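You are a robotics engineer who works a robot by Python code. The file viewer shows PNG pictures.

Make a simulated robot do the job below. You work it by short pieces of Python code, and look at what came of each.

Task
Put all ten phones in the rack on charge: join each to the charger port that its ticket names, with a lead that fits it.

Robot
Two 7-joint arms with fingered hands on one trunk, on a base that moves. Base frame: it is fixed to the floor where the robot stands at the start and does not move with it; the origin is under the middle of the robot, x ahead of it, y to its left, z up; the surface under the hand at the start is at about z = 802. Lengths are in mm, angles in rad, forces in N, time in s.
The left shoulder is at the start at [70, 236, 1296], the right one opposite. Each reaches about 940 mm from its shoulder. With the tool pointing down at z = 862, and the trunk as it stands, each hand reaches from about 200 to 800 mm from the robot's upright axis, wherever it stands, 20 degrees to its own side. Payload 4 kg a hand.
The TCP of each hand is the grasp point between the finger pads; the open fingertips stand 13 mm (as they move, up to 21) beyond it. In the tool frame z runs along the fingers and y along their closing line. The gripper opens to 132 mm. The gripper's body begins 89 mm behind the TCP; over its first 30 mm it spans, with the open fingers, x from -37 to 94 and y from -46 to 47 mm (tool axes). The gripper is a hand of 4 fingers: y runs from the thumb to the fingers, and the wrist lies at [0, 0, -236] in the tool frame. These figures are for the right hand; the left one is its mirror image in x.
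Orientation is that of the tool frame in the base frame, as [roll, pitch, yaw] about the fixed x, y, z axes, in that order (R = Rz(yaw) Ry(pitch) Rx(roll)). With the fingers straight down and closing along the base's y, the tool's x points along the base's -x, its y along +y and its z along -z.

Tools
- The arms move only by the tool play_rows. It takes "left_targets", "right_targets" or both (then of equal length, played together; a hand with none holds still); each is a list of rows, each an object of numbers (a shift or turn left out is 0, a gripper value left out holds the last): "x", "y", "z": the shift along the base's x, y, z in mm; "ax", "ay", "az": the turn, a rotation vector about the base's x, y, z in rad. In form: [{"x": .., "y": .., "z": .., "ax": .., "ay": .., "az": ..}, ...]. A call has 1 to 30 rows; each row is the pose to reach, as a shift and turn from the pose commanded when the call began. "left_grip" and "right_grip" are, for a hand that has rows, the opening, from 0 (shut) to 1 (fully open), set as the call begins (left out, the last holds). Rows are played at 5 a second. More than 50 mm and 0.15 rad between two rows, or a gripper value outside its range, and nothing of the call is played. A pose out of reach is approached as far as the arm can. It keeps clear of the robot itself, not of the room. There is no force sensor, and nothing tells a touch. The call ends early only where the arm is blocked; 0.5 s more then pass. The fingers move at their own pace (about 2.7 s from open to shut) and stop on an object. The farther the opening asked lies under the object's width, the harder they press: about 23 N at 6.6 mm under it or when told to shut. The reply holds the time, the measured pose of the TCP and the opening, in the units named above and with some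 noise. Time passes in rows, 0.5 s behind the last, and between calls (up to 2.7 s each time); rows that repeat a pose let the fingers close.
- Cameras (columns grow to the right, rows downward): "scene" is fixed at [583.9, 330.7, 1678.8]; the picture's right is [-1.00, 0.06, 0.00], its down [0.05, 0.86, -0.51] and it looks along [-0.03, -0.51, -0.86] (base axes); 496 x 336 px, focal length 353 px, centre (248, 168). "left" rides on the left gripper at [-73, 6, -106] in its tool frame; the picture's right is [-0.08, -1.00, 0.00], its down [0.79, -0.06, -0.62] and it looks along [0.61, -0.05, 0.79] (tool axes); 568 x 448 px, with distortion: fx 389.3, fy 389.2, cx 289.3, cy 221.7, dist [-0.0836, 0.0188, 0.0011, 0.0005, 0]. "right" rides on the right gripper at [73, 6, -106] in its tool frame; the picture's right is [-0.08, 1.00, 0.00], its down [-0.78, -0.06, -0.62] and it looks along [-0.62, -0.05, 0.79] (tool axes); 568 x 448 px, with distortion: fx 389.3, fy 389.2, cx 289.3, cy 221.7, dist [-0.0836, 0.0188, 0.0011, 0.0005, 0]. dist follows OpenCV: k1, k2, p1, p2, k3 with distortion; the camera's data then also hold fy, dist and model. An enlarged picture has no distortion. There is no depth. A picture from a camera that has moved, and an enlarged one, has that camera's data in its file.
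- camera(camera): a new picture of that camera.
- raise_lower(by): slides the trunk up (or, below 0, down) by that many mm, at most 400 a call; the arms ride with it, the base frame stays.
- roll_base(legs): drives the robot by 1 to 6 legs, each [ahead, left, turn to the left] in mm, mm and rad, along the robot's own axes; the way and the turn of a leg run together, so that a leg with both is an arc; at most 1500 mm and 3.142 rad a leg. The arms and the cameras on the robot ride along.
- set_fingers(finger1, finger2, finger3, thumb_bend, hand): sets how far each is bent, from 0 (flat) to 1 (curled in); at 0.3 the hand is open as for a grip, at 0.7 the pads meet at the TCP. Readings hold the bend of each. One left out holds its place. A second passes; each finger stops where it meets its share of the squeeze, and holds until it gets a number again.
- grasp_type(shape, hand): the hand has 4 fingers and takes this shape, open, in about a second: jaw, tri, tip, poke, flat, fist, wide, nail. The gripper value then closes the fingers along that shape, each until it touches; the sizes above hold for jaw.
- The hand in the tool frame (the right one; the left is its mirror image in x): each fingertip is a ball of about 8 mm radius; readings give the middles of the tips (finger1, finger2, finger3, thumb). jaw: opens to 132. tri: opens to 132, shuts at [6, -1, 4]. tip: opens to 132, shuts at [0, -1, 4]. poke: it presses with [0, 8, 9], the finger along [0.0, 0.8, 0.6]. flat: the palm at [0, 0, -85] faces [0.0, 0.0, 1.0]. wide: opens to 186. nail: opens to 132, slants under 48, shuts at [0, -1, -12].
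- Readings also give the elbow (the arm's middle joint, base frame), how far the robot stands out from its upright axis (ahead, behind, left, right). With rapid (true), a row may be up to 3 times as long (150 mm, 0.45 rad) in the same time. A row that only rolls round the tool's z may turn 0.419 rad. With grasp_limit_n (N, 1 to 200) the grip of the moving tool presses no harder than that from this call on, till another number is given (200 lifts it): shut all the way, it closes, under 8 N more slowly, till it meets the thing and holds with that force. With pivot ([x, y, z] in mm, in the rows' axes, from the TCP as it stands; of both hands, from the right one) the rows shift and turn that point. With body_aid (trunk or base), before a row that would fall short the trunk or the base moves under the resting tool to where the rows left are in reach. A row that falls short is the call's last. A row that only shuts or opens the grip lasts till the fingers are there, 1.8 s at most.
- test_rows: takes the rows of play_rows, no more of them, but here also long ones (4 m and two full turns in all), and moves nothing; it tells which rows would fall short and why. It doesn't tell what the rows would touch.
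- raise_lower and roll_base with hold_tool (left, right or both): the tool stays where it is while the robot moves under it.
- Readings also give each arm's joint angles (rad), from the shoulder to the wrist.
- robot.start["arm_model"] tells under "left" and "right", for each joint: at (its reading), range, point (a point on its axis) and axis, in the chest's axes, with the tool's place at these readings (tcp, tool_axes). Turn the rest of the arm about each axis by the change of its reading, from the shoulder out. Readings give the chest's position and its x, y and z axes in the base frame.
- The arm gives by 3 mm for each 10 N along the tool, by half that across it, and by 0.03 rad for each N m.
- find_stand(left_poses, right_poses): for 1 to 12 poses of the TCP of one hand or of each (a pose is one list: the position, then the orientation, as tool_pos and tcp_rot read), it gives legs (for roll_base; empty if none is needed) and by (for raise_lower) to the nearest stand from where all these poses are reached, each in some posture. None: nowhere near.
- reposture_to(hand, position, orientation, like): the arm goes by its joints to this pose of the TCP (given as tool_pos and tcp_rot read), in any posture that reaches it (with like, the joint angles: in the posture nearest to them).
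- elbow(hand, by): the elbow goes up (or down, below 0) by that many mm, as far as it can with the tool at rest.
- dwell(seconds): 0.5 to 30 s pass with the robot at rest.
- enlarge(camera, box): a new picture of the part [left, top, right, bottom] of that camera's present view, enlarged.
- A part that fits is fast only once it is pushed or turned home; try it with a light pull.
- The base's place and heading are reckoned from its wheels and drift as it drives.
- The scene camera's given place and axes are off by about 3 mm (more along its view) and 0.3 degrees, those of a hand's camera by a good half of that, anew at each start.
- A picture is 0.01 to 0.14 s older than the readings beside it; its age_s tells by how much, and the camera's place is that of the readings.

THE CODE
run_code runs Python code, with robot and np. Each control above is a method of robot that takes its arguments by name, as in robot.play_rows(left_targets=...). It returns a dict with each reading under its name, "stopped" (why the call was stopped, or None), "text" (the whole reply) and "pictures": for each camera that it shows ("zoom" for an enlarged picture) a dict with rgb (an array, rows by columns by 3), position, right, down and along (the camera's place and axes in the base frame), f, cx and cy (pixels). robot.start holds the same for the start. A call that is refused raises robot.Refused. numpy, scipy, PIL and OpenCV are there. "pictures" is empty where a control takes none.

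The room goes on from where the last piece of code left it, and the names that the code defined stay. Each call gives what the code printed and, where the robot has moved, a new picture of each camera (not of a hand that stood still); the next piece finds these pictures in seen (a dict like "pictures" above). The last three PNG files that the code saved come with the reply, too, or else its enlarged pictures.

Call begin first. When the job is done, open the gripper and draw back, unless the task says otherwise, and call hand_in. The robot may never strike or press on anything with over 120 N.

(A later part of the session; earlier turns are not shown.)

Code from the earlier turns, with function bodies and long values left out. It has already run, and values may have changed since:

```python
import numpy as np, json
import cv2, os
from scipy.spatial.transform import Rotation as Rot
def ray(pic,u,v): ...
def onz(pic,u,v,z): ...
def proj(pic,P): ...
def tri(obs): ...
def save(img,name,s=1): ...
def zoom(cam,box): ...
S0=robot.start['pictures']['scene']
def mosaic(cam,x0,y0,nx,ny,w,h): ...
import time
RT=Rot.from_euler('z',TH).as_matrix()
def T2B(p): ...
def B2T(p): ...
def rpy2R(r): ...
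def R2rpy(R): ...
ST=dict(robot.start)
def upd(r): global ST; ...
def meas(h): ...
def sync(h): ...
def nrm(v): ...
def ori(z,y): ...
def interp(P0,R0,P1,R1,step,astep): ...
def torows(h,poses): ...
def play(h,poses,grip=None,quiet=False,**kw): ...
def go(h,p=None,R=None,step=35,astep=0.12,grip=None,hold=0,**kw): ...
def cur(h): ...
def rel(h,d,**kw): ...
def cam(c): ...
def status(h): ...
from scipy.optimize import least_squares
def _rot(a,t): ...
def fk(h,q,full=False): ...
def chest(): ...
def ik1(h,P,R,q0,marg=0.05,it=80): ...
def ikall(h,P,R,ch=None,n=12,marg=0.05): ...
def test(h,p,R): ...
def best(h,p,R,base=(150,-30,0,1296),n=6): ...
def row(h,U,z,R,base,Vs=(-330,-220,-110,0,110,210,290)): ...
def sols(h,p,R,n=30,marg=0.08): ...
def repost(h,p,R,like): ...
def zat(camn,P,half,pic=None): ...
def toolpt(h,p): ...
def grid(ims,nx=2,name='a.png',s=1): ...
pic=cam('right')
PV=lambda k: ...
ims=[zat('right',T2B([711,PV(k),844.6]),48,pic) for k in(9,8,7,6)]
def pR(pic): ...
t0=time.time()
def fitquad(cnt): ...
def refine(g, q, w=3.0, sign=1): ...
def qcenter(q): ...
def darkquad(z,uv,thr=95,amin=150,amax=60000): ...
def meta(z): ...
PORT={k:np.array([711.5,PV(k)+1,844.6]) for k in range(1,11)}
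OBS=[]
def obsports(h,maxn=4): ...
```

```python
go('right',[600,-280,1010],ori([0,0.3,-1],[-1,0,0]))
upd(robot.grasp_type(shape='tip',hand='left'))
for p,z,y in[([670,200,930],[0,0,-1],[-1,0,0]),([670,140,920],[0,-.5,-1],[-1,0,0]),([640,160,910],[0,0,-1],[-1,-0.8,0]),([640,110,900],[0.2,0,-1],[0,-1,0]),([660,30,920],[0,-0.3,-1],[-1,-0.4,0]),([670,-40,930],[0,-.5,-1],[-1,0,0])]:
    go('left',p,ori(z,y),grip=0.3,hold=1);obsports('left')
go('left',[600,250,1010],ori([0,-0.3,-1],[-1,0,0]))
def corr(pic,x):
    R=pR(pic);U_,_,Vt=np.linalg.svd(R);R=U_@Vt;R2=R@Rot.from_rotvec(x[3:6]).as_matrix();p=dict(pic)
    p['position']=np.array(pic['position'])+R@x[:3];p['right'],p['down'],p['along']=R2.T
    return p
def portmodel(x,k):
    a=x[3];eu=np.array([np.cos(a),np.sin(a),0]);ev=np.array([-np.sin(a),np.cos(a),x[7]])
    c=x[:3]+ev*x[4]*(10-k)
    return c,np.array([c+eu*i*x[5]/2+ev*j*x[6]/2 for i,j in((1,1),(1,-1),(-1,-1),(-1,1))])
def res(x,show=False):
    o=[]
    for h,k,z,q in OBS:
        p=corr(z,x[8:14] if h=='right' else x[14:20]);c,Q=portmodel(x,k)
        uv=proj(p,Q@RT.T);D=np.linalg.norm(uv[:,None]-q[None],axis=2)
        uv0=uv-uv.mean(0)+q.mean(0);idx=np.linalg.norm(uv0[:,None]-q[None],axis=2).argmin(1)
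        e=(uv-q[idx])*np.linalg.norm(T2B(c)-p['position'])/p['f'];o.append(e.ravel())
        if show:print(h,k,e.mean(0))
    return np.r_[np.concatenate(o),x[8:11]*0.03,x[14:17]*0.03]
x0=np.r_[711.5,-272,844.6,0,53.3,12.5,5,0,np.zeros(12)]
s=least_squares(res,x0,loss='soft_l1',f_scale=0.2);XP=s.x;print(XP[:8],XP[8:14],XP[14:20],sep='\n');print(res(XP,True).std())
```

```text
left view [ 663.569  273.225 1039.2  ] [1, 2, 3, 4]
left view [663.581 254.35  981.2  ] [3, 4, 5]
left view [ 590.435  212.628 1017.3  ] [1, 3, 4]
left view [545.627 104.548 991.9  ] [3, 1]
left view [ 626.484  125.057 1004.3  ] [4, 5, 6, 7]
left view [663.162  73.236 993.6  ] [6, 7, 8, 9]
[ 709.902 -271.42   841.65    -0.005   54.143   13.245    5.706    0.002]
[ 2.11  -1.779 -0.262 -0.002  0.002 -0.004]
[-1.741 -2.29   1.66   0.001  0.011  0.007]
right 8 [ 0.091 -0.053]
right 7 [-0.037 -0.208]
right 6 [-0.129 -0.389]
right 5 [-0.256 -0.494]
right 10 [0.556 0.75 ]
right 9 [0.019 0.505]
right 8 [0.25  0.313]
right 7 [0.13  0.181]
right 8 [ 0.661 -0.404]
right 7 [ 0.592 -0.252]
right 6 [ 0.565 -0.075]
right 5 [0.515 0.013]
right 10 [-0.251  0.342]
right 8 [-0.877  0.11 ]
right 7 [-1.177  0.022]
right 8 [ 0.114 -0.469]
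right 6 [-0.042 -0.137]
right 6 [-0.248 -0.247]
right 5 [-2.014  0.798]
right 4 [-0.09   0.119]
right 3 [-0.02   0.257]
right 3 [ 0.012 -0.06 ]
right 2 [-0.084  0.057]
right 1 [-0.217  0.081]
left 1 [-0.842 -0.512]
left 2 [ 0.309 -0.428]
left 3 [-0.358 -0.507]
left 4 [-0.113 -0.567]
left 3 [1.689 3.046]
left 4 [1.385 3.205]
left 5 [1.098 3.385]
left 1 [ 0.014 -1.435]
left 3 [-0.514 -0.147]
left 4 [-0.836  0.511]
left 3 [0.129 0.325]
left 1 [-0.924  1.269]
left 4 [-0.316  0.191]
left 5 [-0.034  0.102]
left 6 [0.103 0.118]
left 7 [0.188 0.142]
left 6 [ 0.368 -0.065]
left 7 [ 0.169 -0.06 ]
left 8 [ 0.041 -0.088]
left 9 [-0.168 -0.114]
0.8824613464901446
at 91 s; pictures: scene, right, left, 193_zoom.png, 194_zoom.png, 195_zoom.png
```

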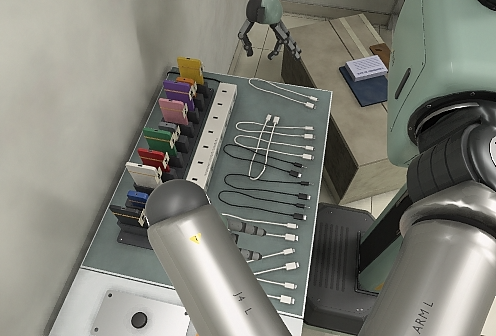

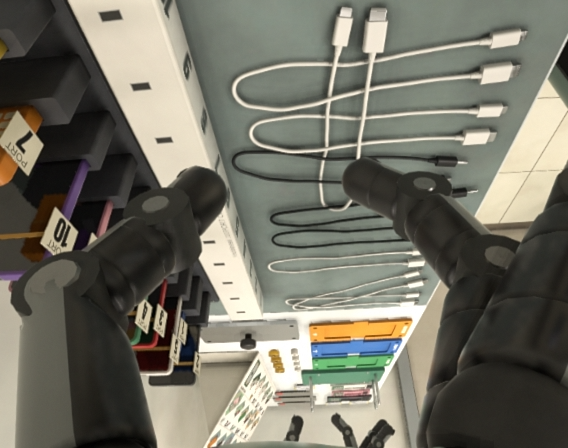

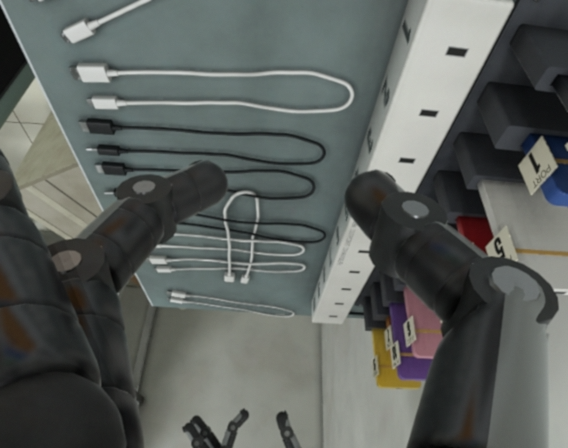

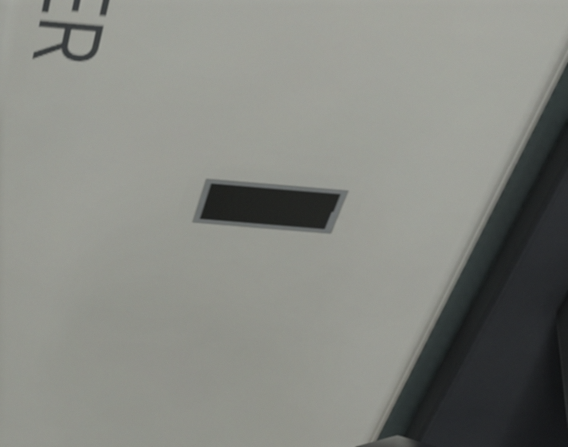

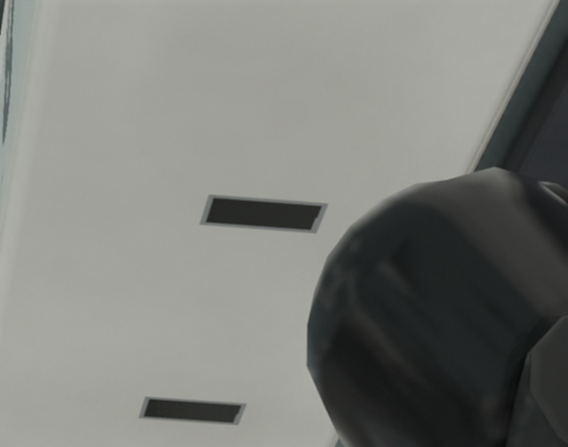

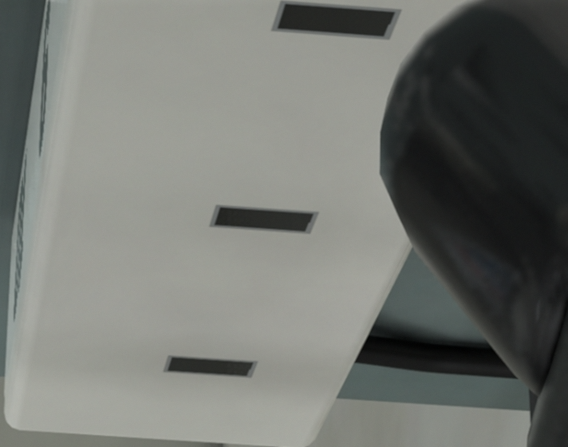

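```python
def detport(k): return portmodel(XP,k)[0]
PORT={k:detport(k) for k in range(1,11)}
MO={'right':np.r_[1.0,-1.0,0,0,0,0],'left':np.r_[-1.,-1.2,0.5,0,0.005,0.003]}
names=['black','blue','white','red','green','grey','pink','purple','orange','yellow']
TICK=dict(black=2,blue=1,white=5,red=3,green=4,grey=8,pink=6,purple=10,orange=7,yellow=9)
spx=dict(black=(80+174/4,165+174/4),blue=(80+227/4,165+116/4),white=(100+160/4,40+503/4),red=(100+200/4,40+445/4),green=(100+226/4,40+362/4),grey=(100+266/4,40+338/4),pink=(100+283/4,40+242/4),purple=(100+304/4,40+169/4),orange=(100+337/4,40+157/4),yellow=(100+354/4,40+74/4))
PH={}
for i,n in enumerate(names):
    o,dv=ray(S0,*spx[n]);o=B2T(o);dv=B2T(dv);V=PORT[i+1][1]-1;P=o+dv*(V-o[1])/dv[1];PH[n]=P;print(n,P)
go('right',[700,-290,1050],ori([0,0,-1],[-1,0,0]))
go('right',[810,-285,1030],ori([0,0,-1],[-1,0,0]),grip=0.5,hold=2);status('right')
B1=cam('right')
```

```text
black [811.732 214.863 960.594]
blue [811.381 160.72  926.378]
white [812.268 106.578 968.08 ]
red [811.842  52.435 949.806]
green [810.717  -1.707 964.418]
grey [811.895 -55.85  920.18 ]
pink [ 810.709 -109.992  956.505]
purple [ 810.941 -164.135  970.394]
orange [ 811.071 -218.277  928.39 ]
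yellow [ 810.136 -272.42   958.352]
right T [ 809.105 -284.139 1030.8  ] cmd [ 810. -285. 1030.] z [-0.001  0.001 -1.   ] y [-1.     0.003  0.001] w 65.2 q [1.969, 0.529, -2.189, 1.351, -1.241, 0.421, -0.782] elb [ 549.083 -405.445 1407.9  ]
at 94 s; pictures: scene, right
```

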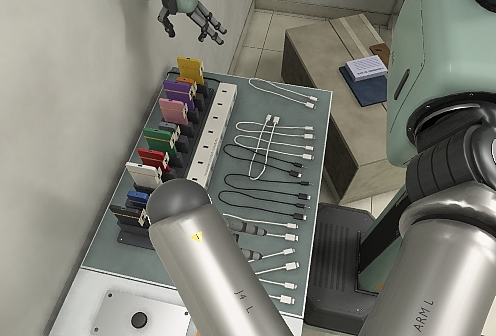

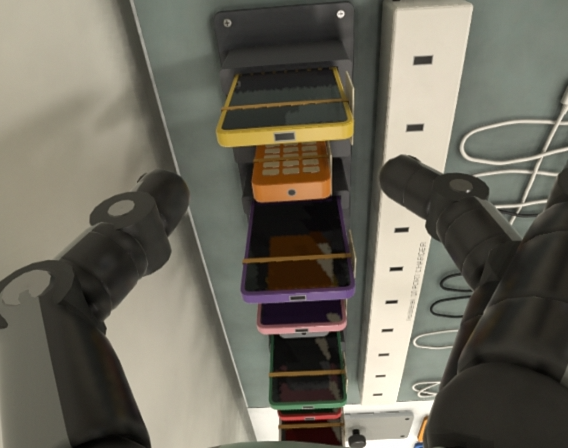

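```python
PZ={}
def phz(h,ns):
    pic=cam(h)
    for n in ns:PZ.setdefault(n,[]).append(zat(h,T2B(PH[n]),48,pic))
phz('right',['yellow','orange','purple'])
go('right',[810,-170,1030],hold=1);phz('right',['purple','pink','green'])
go('right',[810,-80,1030],hold=1);phz('right',['grey','green','red'])
go('right',[620,-280,1040],ori([0,0.3,-1],[-1,0,0]))
go('left',[700,220,1050],ori([0,0,-1],[-1,0,0]),grip=0.5)
go('left',[810,215,1030],hold=1);phz('left',['black','blue','white'])
go('left',[810,100,1030],hold=1);phz('left',['white','red','green'])
go('left',[810,-20,1030],hold=1);phz('left',['grey','pink','purple'])
go('left',[620,250,1040],ori([0,-0.3,-1],[-1,0,0]))
def crop(z,P,w=142,hh=112):
    u,v=proj(z,P);u=int(np.clip(u,w,z['rgb'].shape[1]-w));v=int(np.clip(v,hh,z['rgb'].shape[0]-hh));return z['rgb'][v-hh:v+hh,u-w:u+w]
grid([crop(z,T2B(PH[n])) for n in names for z in PZ[n]],4)
```

```text
at 108 s; pictures: scene, right, left, a.png
```

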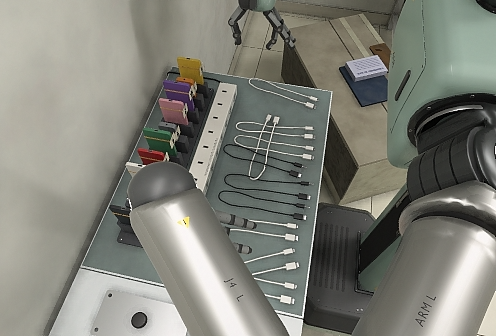

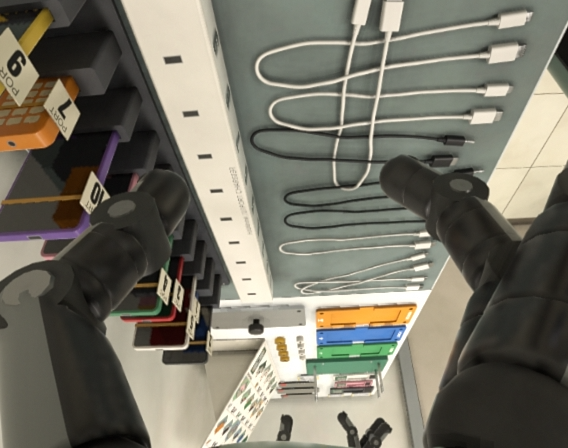

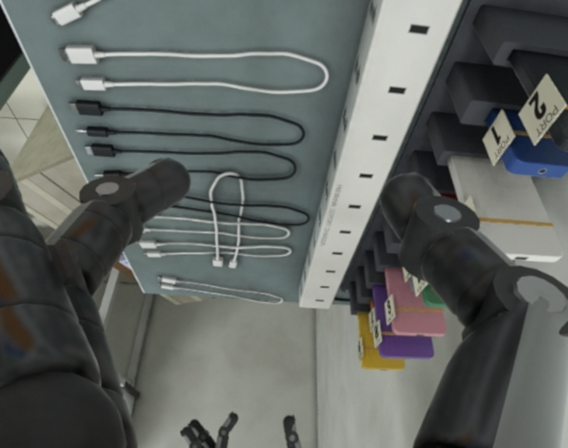

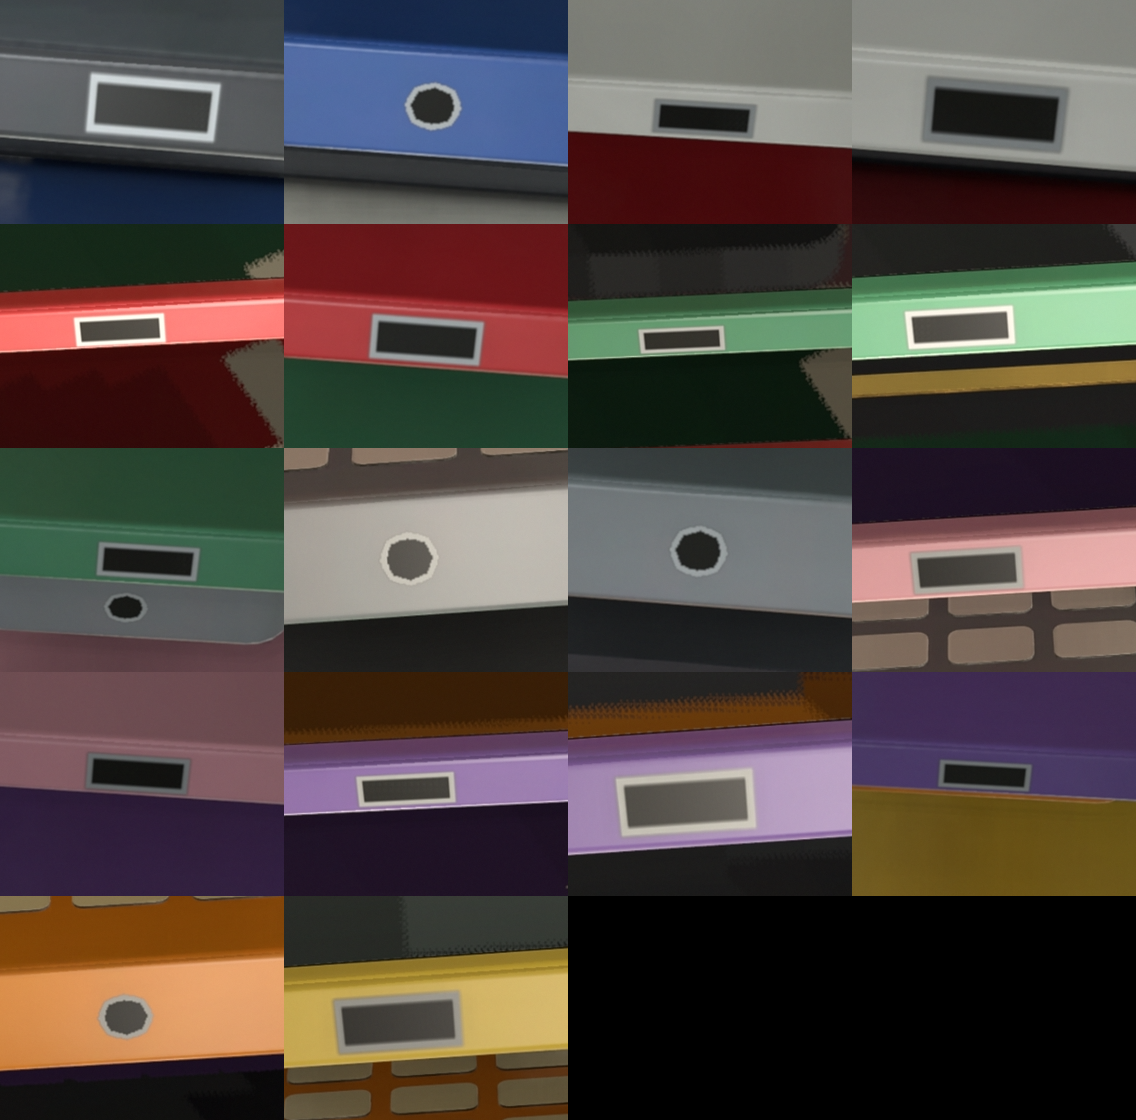

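```python
def hand_of(z): return 'right' if z['along']@T2B([0,1,0])>0 else 'left'
def darkblob(z,uv,rad=70):
    g=cv2.GaussianBlur(z['rgb'].astype(np.float32).max(2),(0,0),0.8);bst=None
    for thr in(50,70,90,110,130,150):
        cs,_=cv2.findContours((g<thr).astype(np.uint8),cv2.RETR_LIST,cv2.CHAIN_APPROX_NONE)
        for c in cs:
            A=cv2.contourArea(c)
            if not 400<A<12000:continue
            if A/cv2.contourArea(cv2.convexHull(c))<0.93:continue
            m=c.reshape(-1,2).mean(0)
            if np.linalg.norm(m-uv)<rad and(bst is None or A>cv2.contourArea(bst)) and thr<=max(70,g[int(m[1]),int(m[0])]+45):bst=c
    return bst
for n in names:
    ob=[]
    for z in PZ[n]:
        z=corr(z,MO[hand_of(z)]);c=darkblob(z,proj(z,T2B(PH[n])))
        if c is None:print(n,'none');continue
        W=np.array([B2T(onz(z,*p,PH[n][2]-1.5)) for p in c.reshape(-1,2).astype(float)])[:,:2]
        r=cv2.minAreaRect(W.astype(np.float32));print(n,hand_of(z),np.array(r[0]),np.array(r[1]),round(r[2],1));ob.append((z,*c.reshape(-1,2).mean(0)))
    if len(ob)>1:P,e=tri(ob);print('   tri',B2T(P),e)
go('right',[560,-250,960],ori([0,0,-1],[-0.7,0.7,0]))
go('right',[470,-200,920],ori([-0.55,0,-1],[0,1,0]),grip=0.6,hold=2);status('right')
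C1=cam('right')
go('left',[560,230,960],ori([0,0,-1],[-0.7,-0.7,0]))
go('left',[470,160,920],ori([-0.55,0,-1],[0,-1,0]),grip=0.6,hold=2);status('left')
C2=cam('left')
```

```text
black left [812.514 215.868] [ 5.674 11.305] 89.6
blue left [812.321 161.957] [4.042 4.226] 68.1
white left [811.705 105.958] [3.538 9.631] 89.2
white left [812.301 106.929] [3.593 9.627] 89.3
   tri [811.906 107.554 968.079] [0.3, 0.3]
red right [813.548  51.334] [3.14  9.283] 89.7
red left [811.959  52.428] [3.373 9.482] 89.4
   tri [812.771  51.991 947.675] [0.8, 0.8]
green right [813.405  -0.777] [3.247 9.421] 89.3
green right [813.122  -3.11 ] [3.214 9.265] 89.8
green left [811.366  -1.47 ] [3.491 9.54 ] 89.2
   tri [812.633  -1.954 962.757] [1.1, 0.93, 1.28]
grey right [812.681 -56.548] [4.265 4.37 ] 68.3
grey left [810.869 -54.361] [4.169 4.326] 69.4
   tri [811.844 -55.529 916.349] [0.91, 0.91]
pink right [ 812.458 -109.058] [3.543 9.547] 89.5
pink left [ 810.22  -108.154] [3.636 9.636] 89.4
   tri [ 811.365 -108.69   954.451] [1.14, 1.14]
purple right [ 812.324 -163.247] [3.29  9.427] 89.5
purple right [ 812.021 -163.068] [3.555 9.531] 89.5
purple left [ 809.672 -162.186] [3.568 9.592] 89.1
   tri [ 811.366 -162.869  968.471] [0.99, 0.68, 1.67]
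orange right [ 812.023 -217.536] [4.42  4.296] 21.4
yellow right [ 811.691 -271.649] [3.674 9.649] 90.0
right T [ 469.919 -200.509  920.7  ] cmd [ 470. -200.  920.] z [-0.485 -0.004 -0.875] y [-0.003  1.    -0.002] w 78.0 q [1.71, 0.665, -2.107, 2.154, -1.208, 0.349, 1.415] elb [ 543.111 -444.016 1329.   ]
left T [467.997 160.44  921.2  ] cmd [470. 160. 920.] z [-0.483 -0.001 -0.876] y [ 0.002 -1.    -0.001] w 77.9 q [1.684, 0.654, -2.08, 2.152, -1.215, 0.335, 1.435] elb [ 544.472  408.868 1326.8  ]
at 117 s; pictures: scene, right, left
```

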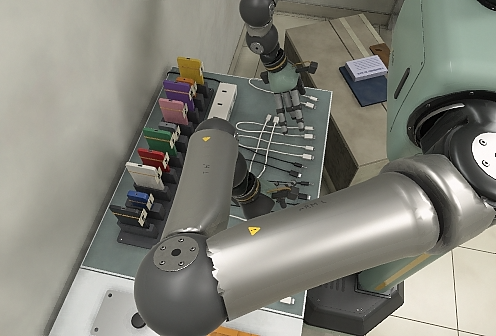

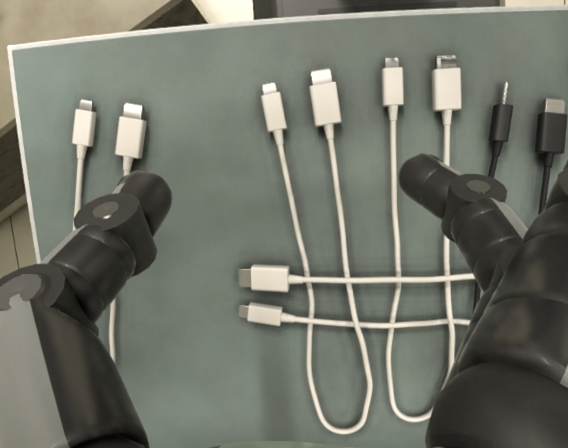

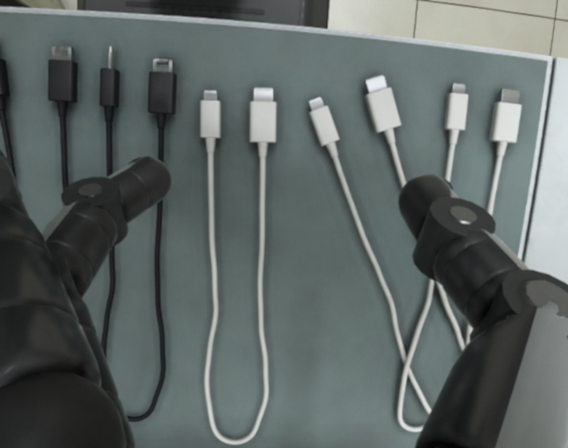

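```python
def ortho(pic,c,half=(20,25),res=8,ang=0):
    # image: up = -U, right = +V (as the cameras see it)
    nu=int(2*half[1]*res);nv=int(2*half[0]*res)
    a,b=np.meshgrid((np.arange(nv)-nv/2)/res,(np.arange(nu)-nu/2)/res)
    ca,sa=np.cos(ang),np.sin(ang)
    W=np.stack([c[0]+b*ca-a*sa,c[1]+b*sa+a*ca,np.full_like(a,c[2])],-1).reshape(-1,3)@RT.T
    uv=proj(pic,W).reshape(nu,nv,2).astype(np.float32)
    return cv2.remap(np.ascontiguousarray(pic['rgb']),uv[...,0],uv[...,1],cv2.INTER_CUBIC)
def ticks(im,res=8,step=5):
    im=im.copy();H,W=im.shape[:2]
    for k in range(-20,21):
        x=int(W/2+k*step*res);y=int(H/2+k*step*res)
        if 0<=x<W:cv2.line(im,(x,0),(x,10 if k else 20),(255,0,0),1);cv2.line(im,(x,H-10),(x,H),(255,0,0),1)
        if 0<=y<H:cv2.line(im,(0,y),(10 if k else 20,y),(255,0,0),1)
    return im
PL={'1C':('right',85,125),'1A':('right',131,135),'2C':('right',265,314),'2A':('right',270,278),'3C':('right',273,111),'3A':('right',325,103),'4C':('right',393,86),'4A':('right',447,89),'5B':('right',501,122),'5A':('right',550,132),
 '6A':('left',63,80),'7B':('left',109,87),'7A':('left',162,93),'8C':('left',211,119),'8A':('left',263,122),'9C':('left',324,125),'9A':('left',383,109),'10C':('left',457,112),'10A':('left',506,122)}
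PLP={};ims=[]
for n,(h,u,v) in PL.items():
    pic=C1 if h=='right' else C2;P=B2T(onz(pic,u,v,805));PLP[n]=P;z=zat(h,T2B(P),48,pic)
    im=ticks(ortho(z,P,(14,22),8,np.pi/2 if n[0]=='2' else 0));cv2.putText(im,n,(5,40),0,0.8,(255,255,0),2);ims.append(im);print(n,P)
grid(ims[:10],5,'a.png');grid(ims[10:],5,'b.png')
```

```text
1C [ 425.534 -333.037  805.   ]
1A [ 434.414 -302.938  805.   ]
2C [ 557.153 -226.304  805.   ]
2A [ 532.401 -221.12   805.   ]
3C [ 426.726 -211.686  805.   ]
3A [ 424.106 -179.718  805.   ]
4C [ 416.523 -138.154  805.   ]
4A [ 420.032 -105.42   805.   ]
5B [441.384 -72.216 805.   ]
5A [448.859 -41.035 805.   ]
6A [416.845  24.09  805.   ]
7B [419.666  52.719 805.   ]
7A [421.494  85.26  805.   ]
8C [435.193 115.679 805.   ]
8A [434.894 147.431 805.   ]
9C [433.991 184.939 805.   ]
9A [421.378 220.775 805.   ]
10C [418.985 268.405 805.   ]
10A [422.11  301.992 805.   ]
at 117 s; pictures: a.png, b.png
```

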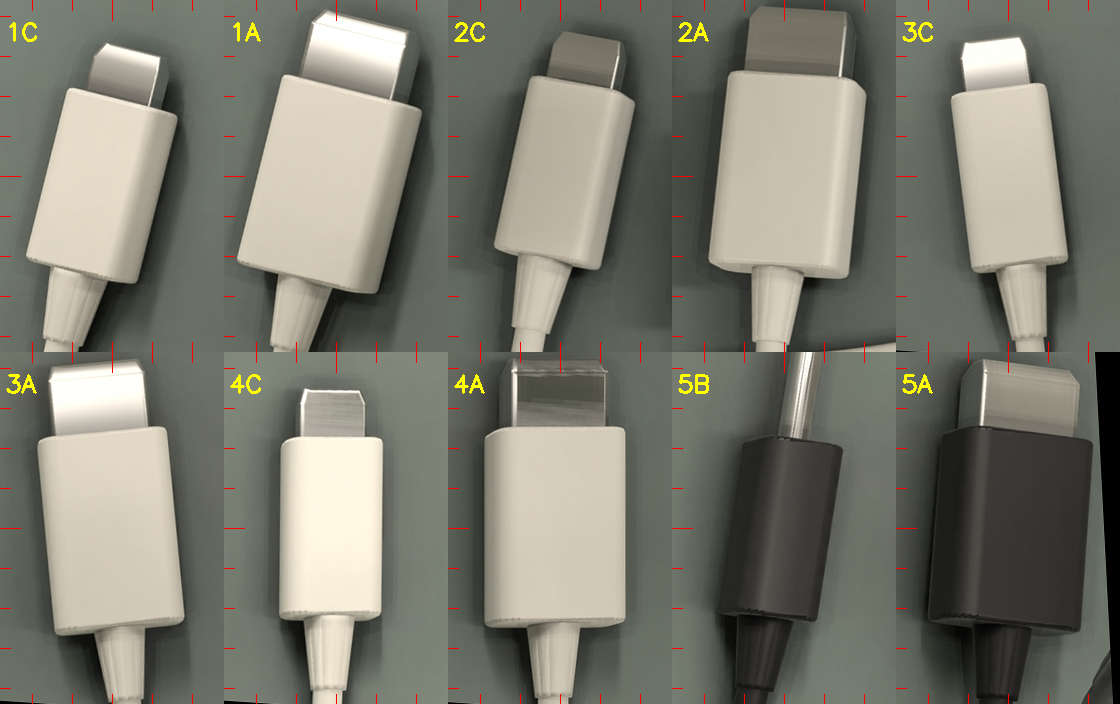

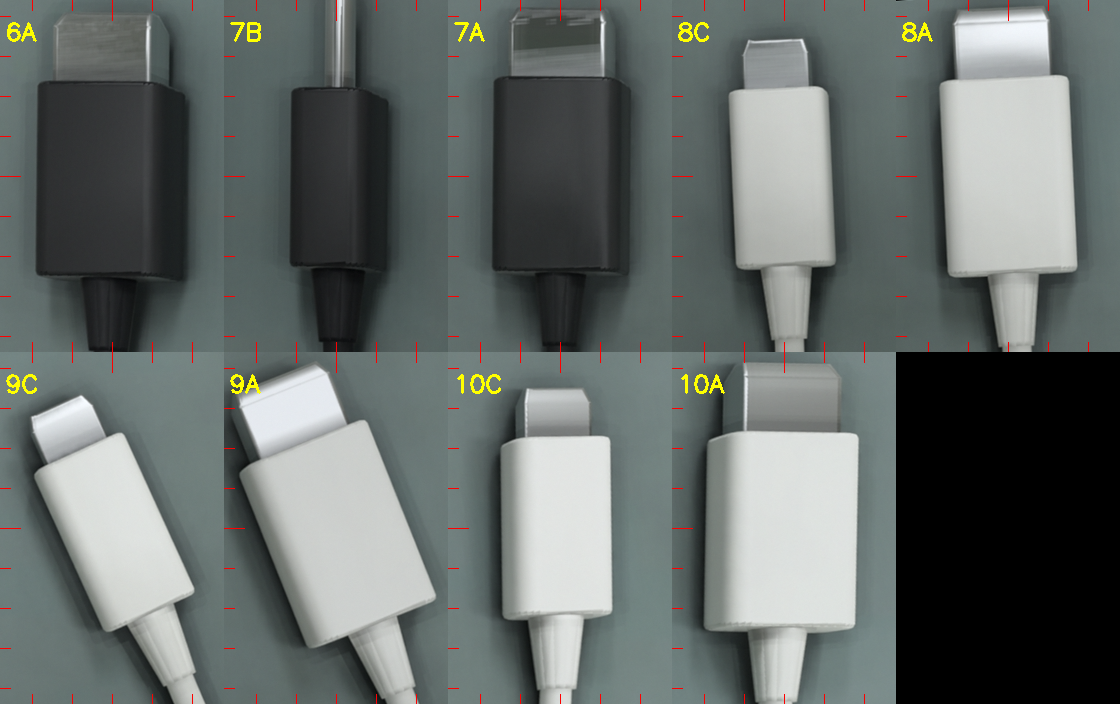

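```python
from scipy.ndimage import map_coordinates
DIM={'A':dict(w=16,t=8,l=24,tw=12,tt=4.5,tl=9,ch=0.9,cl=1.5,r=1.6),'C':dict(w=12,t=7,l=22,tw=8.4,tt=2.6,tl=6.5,ch=0.8,cl=1.5,r=1.6),'B':dict(w=9,t=8,l=22,tw=3.5,tt=3.5,tl=12,ch=0.8,cl=1.5,r=1.6)}
def rrect(w,t,r,n=4):
    o=[]
    for k,(sx,sy) in enumerate(((1,1),(-1,1),(-1,-1),(1,-1))):
        for a in np.linspace(0,np.pi/2,n)+k*np.pi/2:o.append((sx*(w/2-r)+r*np.cos(a),sy*(t/2-r)+r*np.sin(a)))
    return np.array(o)
def lay(xy,z): return np.c_[xy,np.full(len(xy),z)]
def parts(kind,D=None):
    D=D or DIM[kind];b=rrect(D['w'],D['t'],D['r']);body=np.vstack([lay(b,0),lay(b,-D['l'])])
    if kind=='B':
        a=np.linspace(0,2*np.pi,12,endpoint=False);c=np.c_[np.cos(a),np.sin(a)]
        t0=c*D['tw']/2;t1=c*(D['tw']/2-D['ch'])
    else: t0=rrect(D['tw'],D['tt'],0.15,2);t1=rrect(D['tw']-2*D['ch'],D['tt']-2*D['ch'],0.15,2)
    tip=np.vstack([lay(t0,0),lay(t0,D['tl']-D['cl']),lay(t1,D['tl'])])
    a=np.linspace(0,2*np.pi,12,endpoint=False);c=np.c_[np.cos(a),np.sin(a)]
    rel_=np.vstack([lay(c*3.2,-D['l']),lay(c*2.3,-D['l']-9)])
    return [body,tip,rel_]
def sil(pic,P,R,kind,D=None,step=7,occ=()):
    ps=parts(kind,D);uvs=[proj(pic,P+p@R.T) for p in ps];hs=[cv2.convexHull(u.astype(np.float32),returnPoints=False).ravel() for u in uvs]
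    polys=[u[h].astype(np.float32) for u,h in zip(uvs,hs)];cl=R.T@(pic['position']-P);out=[]
    for k in(0,1):
        h=hs[k];u=uvs[k];c=polys[k].mean(0)
        for i,j in zip(h,np.roll(h,-1)):
            L=np.linalg.norm(u[j]-u[i])
            if L<5:continue
            t=(u[j]-u[i])/L;n=np.array([t[1],-t[0]]);n*=np.sign(n@(u[i]-c));m=max(1,int(L/step))
            for s in(np.arange(m)+.5)/m:
                p=u[i]+(u[j]-u[i])*s;pp=(float(p[0]),float(p[1]))
                if any(cv2.pointPolygonTest(polys[o],pp,True)>-2 for o in range(3) if o!=k and not(k==0 and((o==1 and cl[2]<0)or(o==2 and cl[2]>-DIM[kind]['l'])))):continue
                if any(np.hypot(p[0]-a,p[1]-b)<r for a,b,r in occ):continue
                out.append((k,i,j,s,n,p))
    return out,polys
def edges(z,S,w):
    if '_g' not in z:z['_g']=[cv2.GaussianBlur(z['rgb'][...,c].astype(np.float32),(0,0),1.0) for c in range(3)]
    p=np.array([s[5] for s in S]);n=np.array([s[4] for s in S]);t=np.c_[-n[:,1],n[:,0]];o=np.arange(-w,w+.01,0.5)
    G=0
    for g in z['_g']:
        pr=0
        for tt in(-2,0,2):
            X=p[:,None]+n[:,None]*o[None,:,None]+t[:,None]*tt
            pr=pr+map_coordinates(g,[X[...,1],X[...,0]],order=1,mode='nearest')/3
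        G=G+np.gradient(pr,0.5,axis=1)**2
    G=np.sqrt(G/3);H,W=z['rgb'].shape[:2]
    loc=np.zeros_like(G,bool);loc[:,1:-1]=(G[:,1:-1]>=G[:,:-2])&(G[:,1:-1]>=G[:,2:])
    sc=np.sqrt(G)*loc*np.exp(-0.5*(o/(0.7*w))**2);k=sc.argmax(1);gm=G[np.arange(len(k)),k]*(sc.max(1)>0)
    wt=np.clip((gm-1.5)/6,0,1)*((p[:,0]>2)&(p[:,1]>2)&(p[:,0]<W-3)&(p[:,1]<H-3))
    return p+n*o[k][:,None],n,wt
def applyx(P,R,x): return P+R@x[:3],R@Rot.from_rotvec(x[3:6]).as_matrix()
def fitplug(zs,P,R,kind,ws=(30,20,12,8,5,4),sig=(3,3,3,.15,.15,.15),occs=None,free=(),D=None):
    D=dict(D or DIM[kind]);x=np.zeros(6+len(free));sig=np.r_[sig,np.full(len(free),2.)];D0=dict(D)
    def DD(x): return {**D0,**{f:D0[f]+x[6+i] for i,f in enumerate(free)}}
    for w in ws:
        P1,R1=applyx(P,R,x);dat=[]
        for vi,z in enumerate(zs):
            S,_=sil(z,P1,R1,kind,DD(x),occ=occs[vi] if occs else ())
            if S:dat.append((z,S,*edges(z,S,w)))
        def f(x):
            P1,R1=applyx(P,R,x);ps=parts(kind,DD(x));o=[]
            for z,S,E,n,wt in dat:
                X=np.array([ps[k][i]*(1-s)+ps[k][j]*s for k,i,j,s,_,_ in S])
                o.append(((proj(z,P1+X@R1.T)-E)*n).sum(1)*wt)
            return np.concatenate(o)
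        fs=max(0.8,w/5)
        def g(x):
            e=f(x);return np.r_[np.sign(e)*fs*np.sqrt(np.log1p((e/fs)**2)),x/sig*3]
        x=least_squares(g,x,max_nfev=15).x
    e=f(x);wt=np.concatenate([d_[4] for d_ in dat]);q=float(((np.abs(e)<1.5*np.maximum(wt,1e-6))&(wt>0.2)).mean())
    P1,R1=applyx(P,R,x);return P1,R1,q,DD(x)
def draw(z,P,R,kind,D=None,im=None,col=(255,0,0)):
    im=z['rgb'].copy() if im is None else im
    for po in sil(z,P,R,kind,D)[1][:2]:cv2.polylines(im,[np.round(po*8).astype(np.int32)],True,col,1,cv2.LINE_AA,3)
    return im
def flatpose(c,ang,kind,z0=801):
    # c: body centre (U,V); ang: direction of the tip from U, radians
    a=np.array([np.cos(ang),np.sin(ang),0]);t=np.array([0,0,1.]);D=DIM[kind]
    return T2B(np.array([c[0],c[1],z0+D['t']/2])+a*D['l']/2),RT@np.stack([np.cross(t,a),t,a],1)
go('left',[600,250,1010],ori([0,-0.3,-1],[-1,0,0]))
VW=[]
for p,z,y in[([440,-315,870],[-0.6,0,-1],[0,1,0]),([450,-320,860],[0.1,0,-1],[0,1,0]),([450,-320,860],[0,0.2,-1],[-1,0,0])]:
    go('right',p,ori(z,y),grip=0.4,hold=1);pic=cam('right');VW.append({n:zat('right',T2B(PLP[n]),64,pic) for n in('1A','1C')})
grid([v[n] for v in VW for n in('1A','1C')],2)
```

```text
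at 130 s; pictures: scene, right, left, a.png
```

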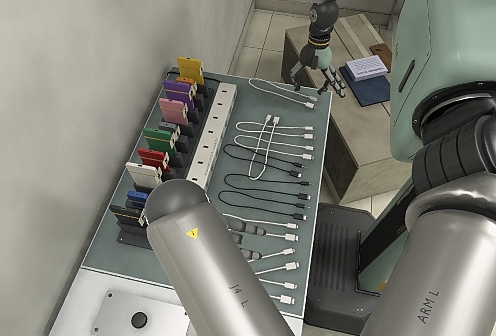

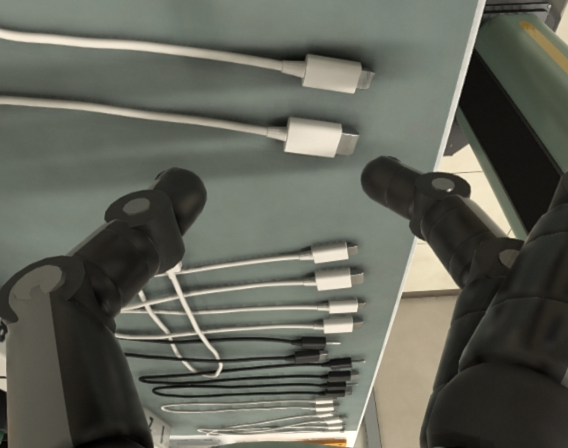

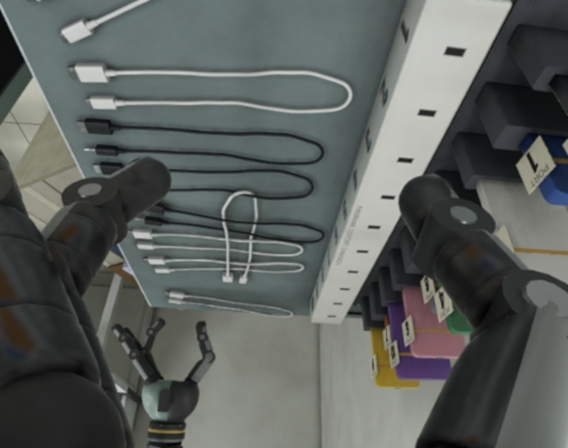

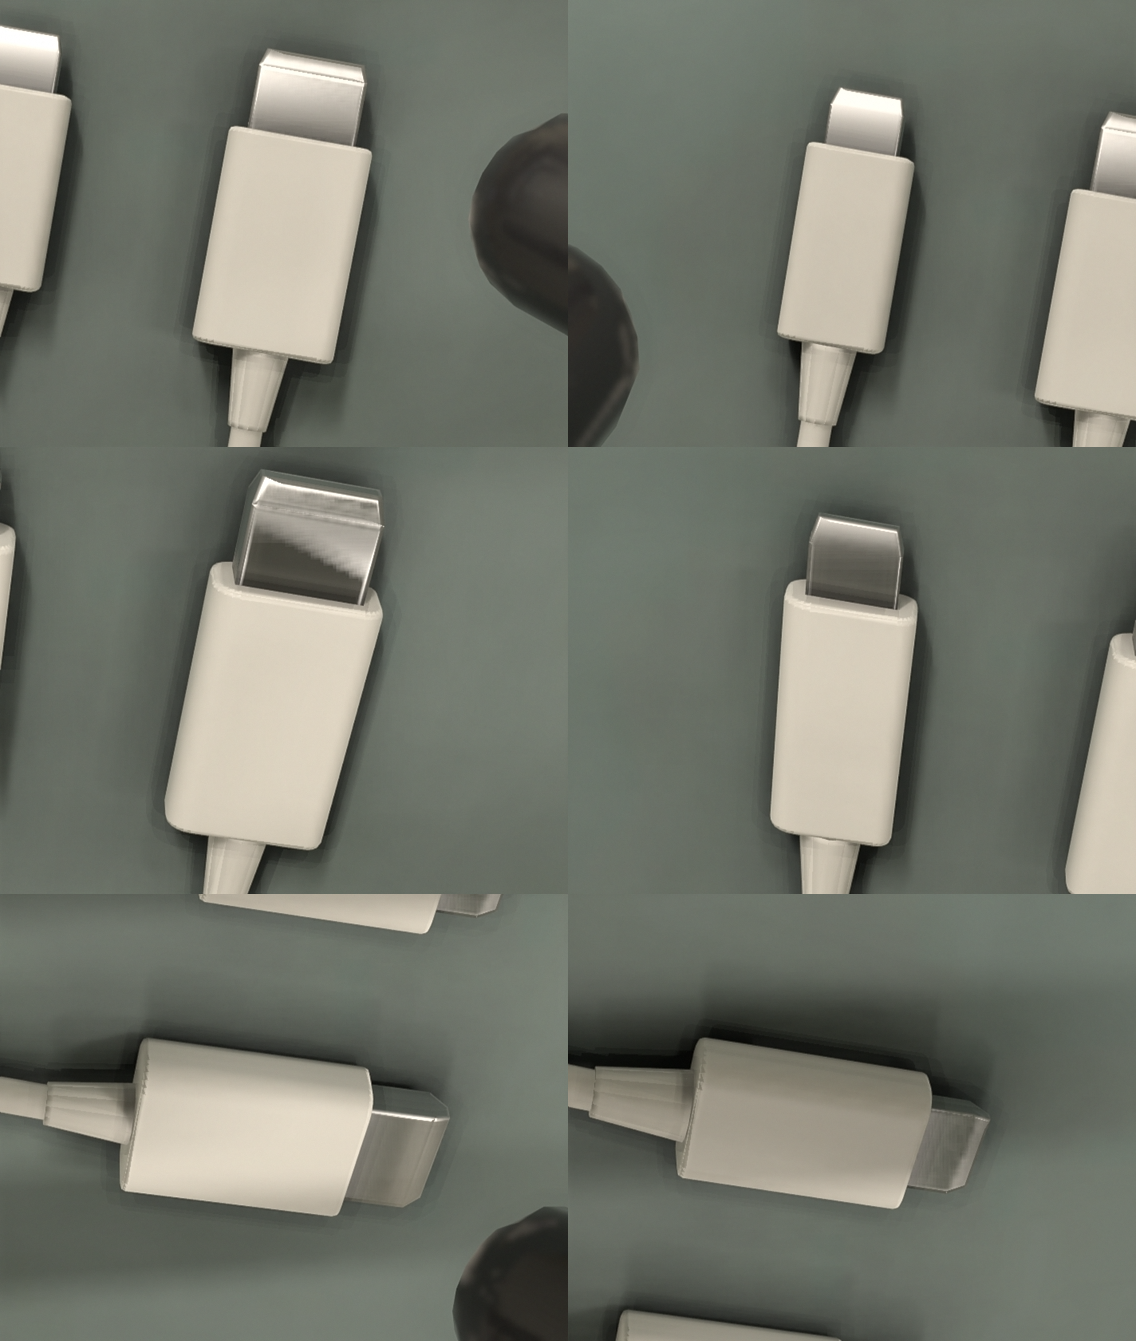

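```python
ims=[]
for n in('1A','1C'):
    k=n[-1];zs=[]
    P0,R0_=flatpose(PLP[n],np.radians(180-13),k)
    for v in VW:
        z=corr(v[n],MO['right'])
        P,R,q,_=fitplug([z],P0,R0_,k,sig=(3,.5,3,.01,.15,.01));print(n,B2T(P),q,RT.T@R[:,2])
        z=dict(z);z['position']=z['position']+(P0-P);zs.append(z)
    P=P0
    for it in range(3):
        P,R,q,D=fitplug(zs,P,R,k,ws=(8,5,4),free=('w','t','l','tw','tt','tl','r','ch'),D=D if it else None)
        for z in zs:
            P1,R1,q1,_=fitplug([z],P,R,k,ws=(6,4),sig=(1,.1,1,1e-4,1e-4,1e-4),D=D);z['position']=z['position']+(P-P1)
    print(q,{a:round(float(b),2) for a,b in D.items()},RT.T@R)
    ims+=[draw(z,P,R,k,D) for z in zs]
grid(ims,3)
```

```text
1A [ 424.275 -299.219  805.114] 0.8333333333333334 [-0.971  0.24  -0.   ]
1A [ 425.719 -300.408  804.367] 0.6950354609929078 [-0.972  0.235  0.007]
1A [ 426.398 -300.483  804.815] 0.5461538461538461 [-0.975  0.224 -0.002]
0.9132653061224489 {'w': 16.08, 't': 7.73, 'l': 23.6, 'tw': 11.51, 'tt': 5.46, 'tl': 8.72, 'ch': 0.56, 'cl': 1.5, 'r': 2.12} [[-0.239 -0.006 -0.971]
 [-0.971  0.012  0.238]
 [ 0.01   1.    -0.008]]
1C [ 416.561 -330.31   804.336] 0.9150943396226415 [-0.97   0.244 -0.001]
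1C [ 418.202 -331.443  804.228] 0.8070175438596491 [-0.97   0.243  0.002]
1C [ 413.64  -329.887  804.522] 0.2956521739130435 [-0.97   0.243 -0.   ]
0.7891566265060241 {'w': 12.03, 't': 6.72, 'l': 21.7, 'tw': 8.09, 'tt': 2.29, 'tl': 6.36, 'ch': 0.7, 'cl': 1.5, 'r': 2.04} [[-0.241  0.008 -0.971]
 [-0.971 -0.005  0.241]
 [-0.003  1.     0.009]]
at 130 s; pictures: a.png
```

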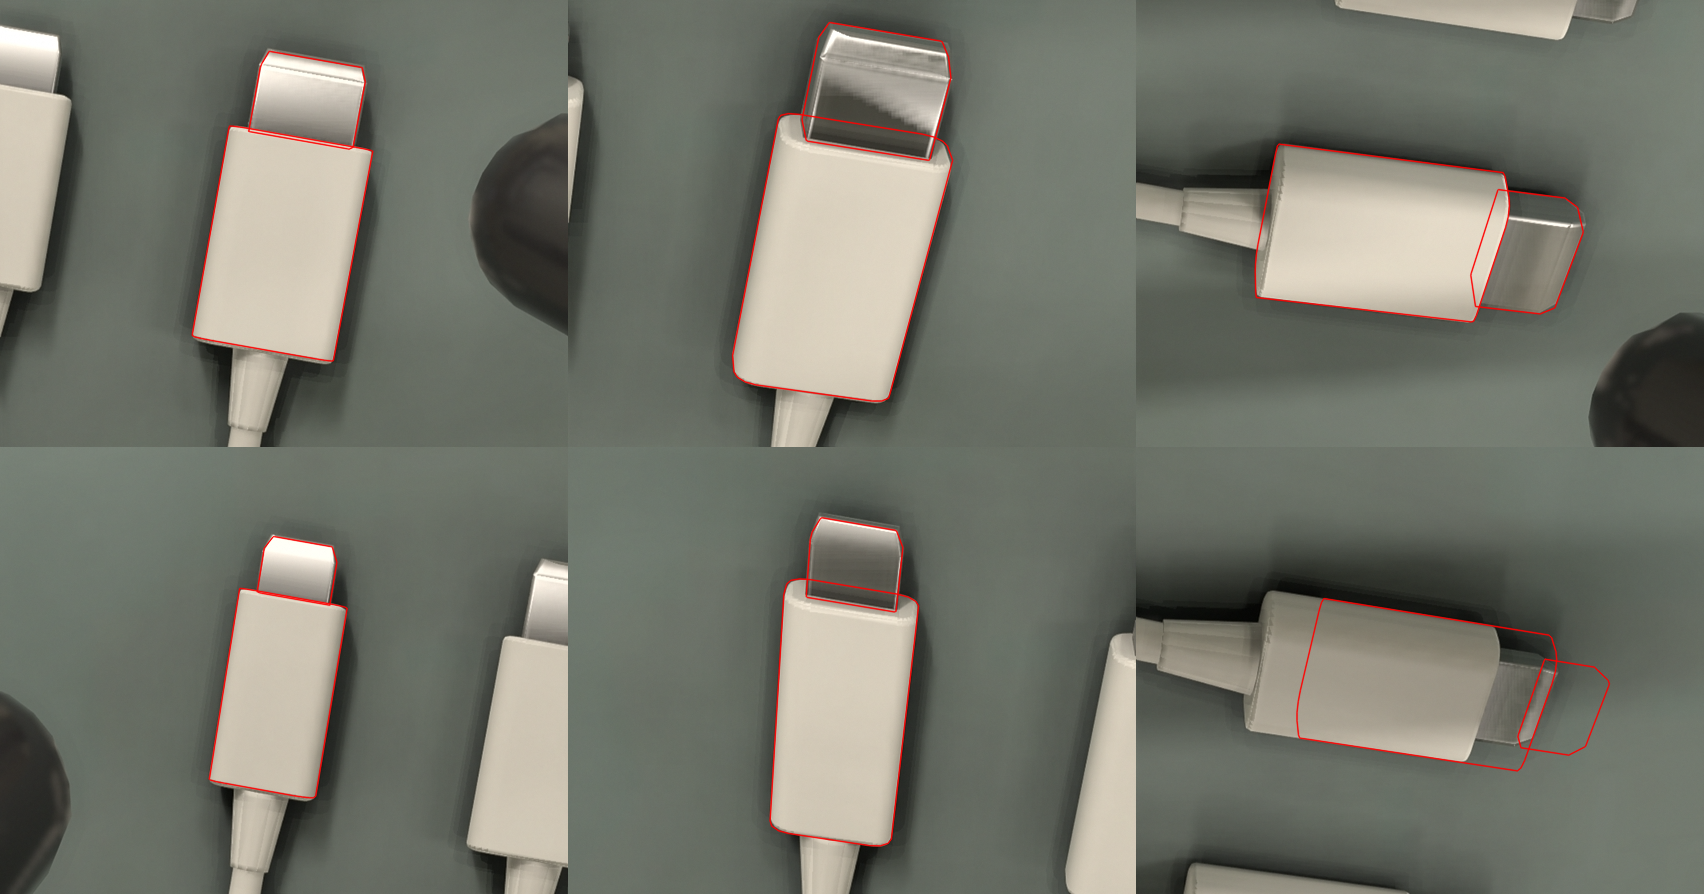

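```python
DIM['A'].update(l=23.8,r=2.1,tl=8.9,tw=11.9,tt=4.8,ch=0.75);DIM['C'].update(l=21.8,r=2.0,tl=6.5,tw=8.3,tt=2.6,ch=0.7)
def coarse(z,P,R,kind,rng_=70,occ=(),scales=(1,)):
    g=[cv2.GaussianBlur(z['rgb'][...,c].astype(np.float32),(0,0),2.0) for c in range(3)]
    gx=sum(np.gradient(a,axis=1) for a in g)/3;gy=sum(np.gradient(a,axis=0) for a in g)/3
    pad=rng_+400;gx=np.pad(gx,pad);gy=np.pad(gy,pad)
    S,_=sil(z,P,R,kind,occ=occ);sc=np.zeros((2*rng_+1,)*2)
    for k,i,j,s,n,p in S:
        x,y=int(round(p[0]))+pad,int(round(p[1]))+pad
        if not(rng_<=x<gx.shape[1]-rng_-1 and rng_<=y<gx.shape[0]-rng_-1):continue
        sl=np.s_[y-rng_:y+rng_+1,x-rng_:x+rng_+1];a=np.abs(gx[sl]*n[0]+gy[sl]*n[1])-np.abs(gx[sl]*n[1]-gy[sl]*n[0])
        sc+=np.clip(a,0,5)
    iy,ix=np.unravel_index(sc.argmax(),sc.shape);dep=(P-z['position'])@z['along']
    return P+(np.array(z['right'])*(ix-rng_)+np.array(z['down'])*(iy-rng_))*dep/z['f'],sc.max()/max(1,len(S))
# pictures expressed in the tool frame
CN={'right':(np.array([73,6,-106.]),np.array([[-0.078,-0.785,-0.614],[0.997,-0.062,-0.047],[0,-0.616,0.788]])),'left':(np.array([-73,6,-106.]),np.array([[-0.078,0.785,0.614],[-0.997,-0.062,-0.047],[0,-0.616,0.788]]))}
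def intool(h,z):
    p=dict(z);p['position']=CN[h][0];p['right'],p['down'],p['along']=CN[h][1].T;return corr(p,MO[h])
FD={'left':[],'right':[]};ims=[]
go('right',[450,-320,900],ori([0,0,-1],[0,1,0]));go('left',[560,250,900],ori([0,0,-1],[-1,0,0]))
for h in('right','left'):
    for g in(0.3,0.12):
        go(h,grip=g,hold=3);upd(robot.dwell(seconds=1));F=np.array(ST[h+'_fingertips']);print(h,F[1],F[3],ST[h+'_width'])
        z=intool(h,zoom(h,[160,110,420,315]));FD[h].append((z,F));im=z['rgb'].copy();im=(255*(im/255.)**0.6).astype(np.uint8)
        for k in(1,3):
            u,v=proj(z,F[k]);r=z['f']*8/np.linalg.norm(F[k]-z['position']);cv2.circle(im,(int(u*8),int(v*8)),int(r*8),(255,0,0),1,cv2.LINE_AA,3)
        ims.append(im)
grid(ims)
```

```text
right [ 1.  27.5  5.7] [ -0.6 -28.6   3.6] 38.1
right [-0.1 16.1  4.7] [  0.1 -17.1   3.6] 16.3
left [ 0.3 27.3  4.3] [  0.3 -29.    4.1] 39.9
left [-0.1 15.9  4.4] [ -0.5 -18.3   4.2] 15.6
at 148 s; pictures: scene, right, left, a.png
```

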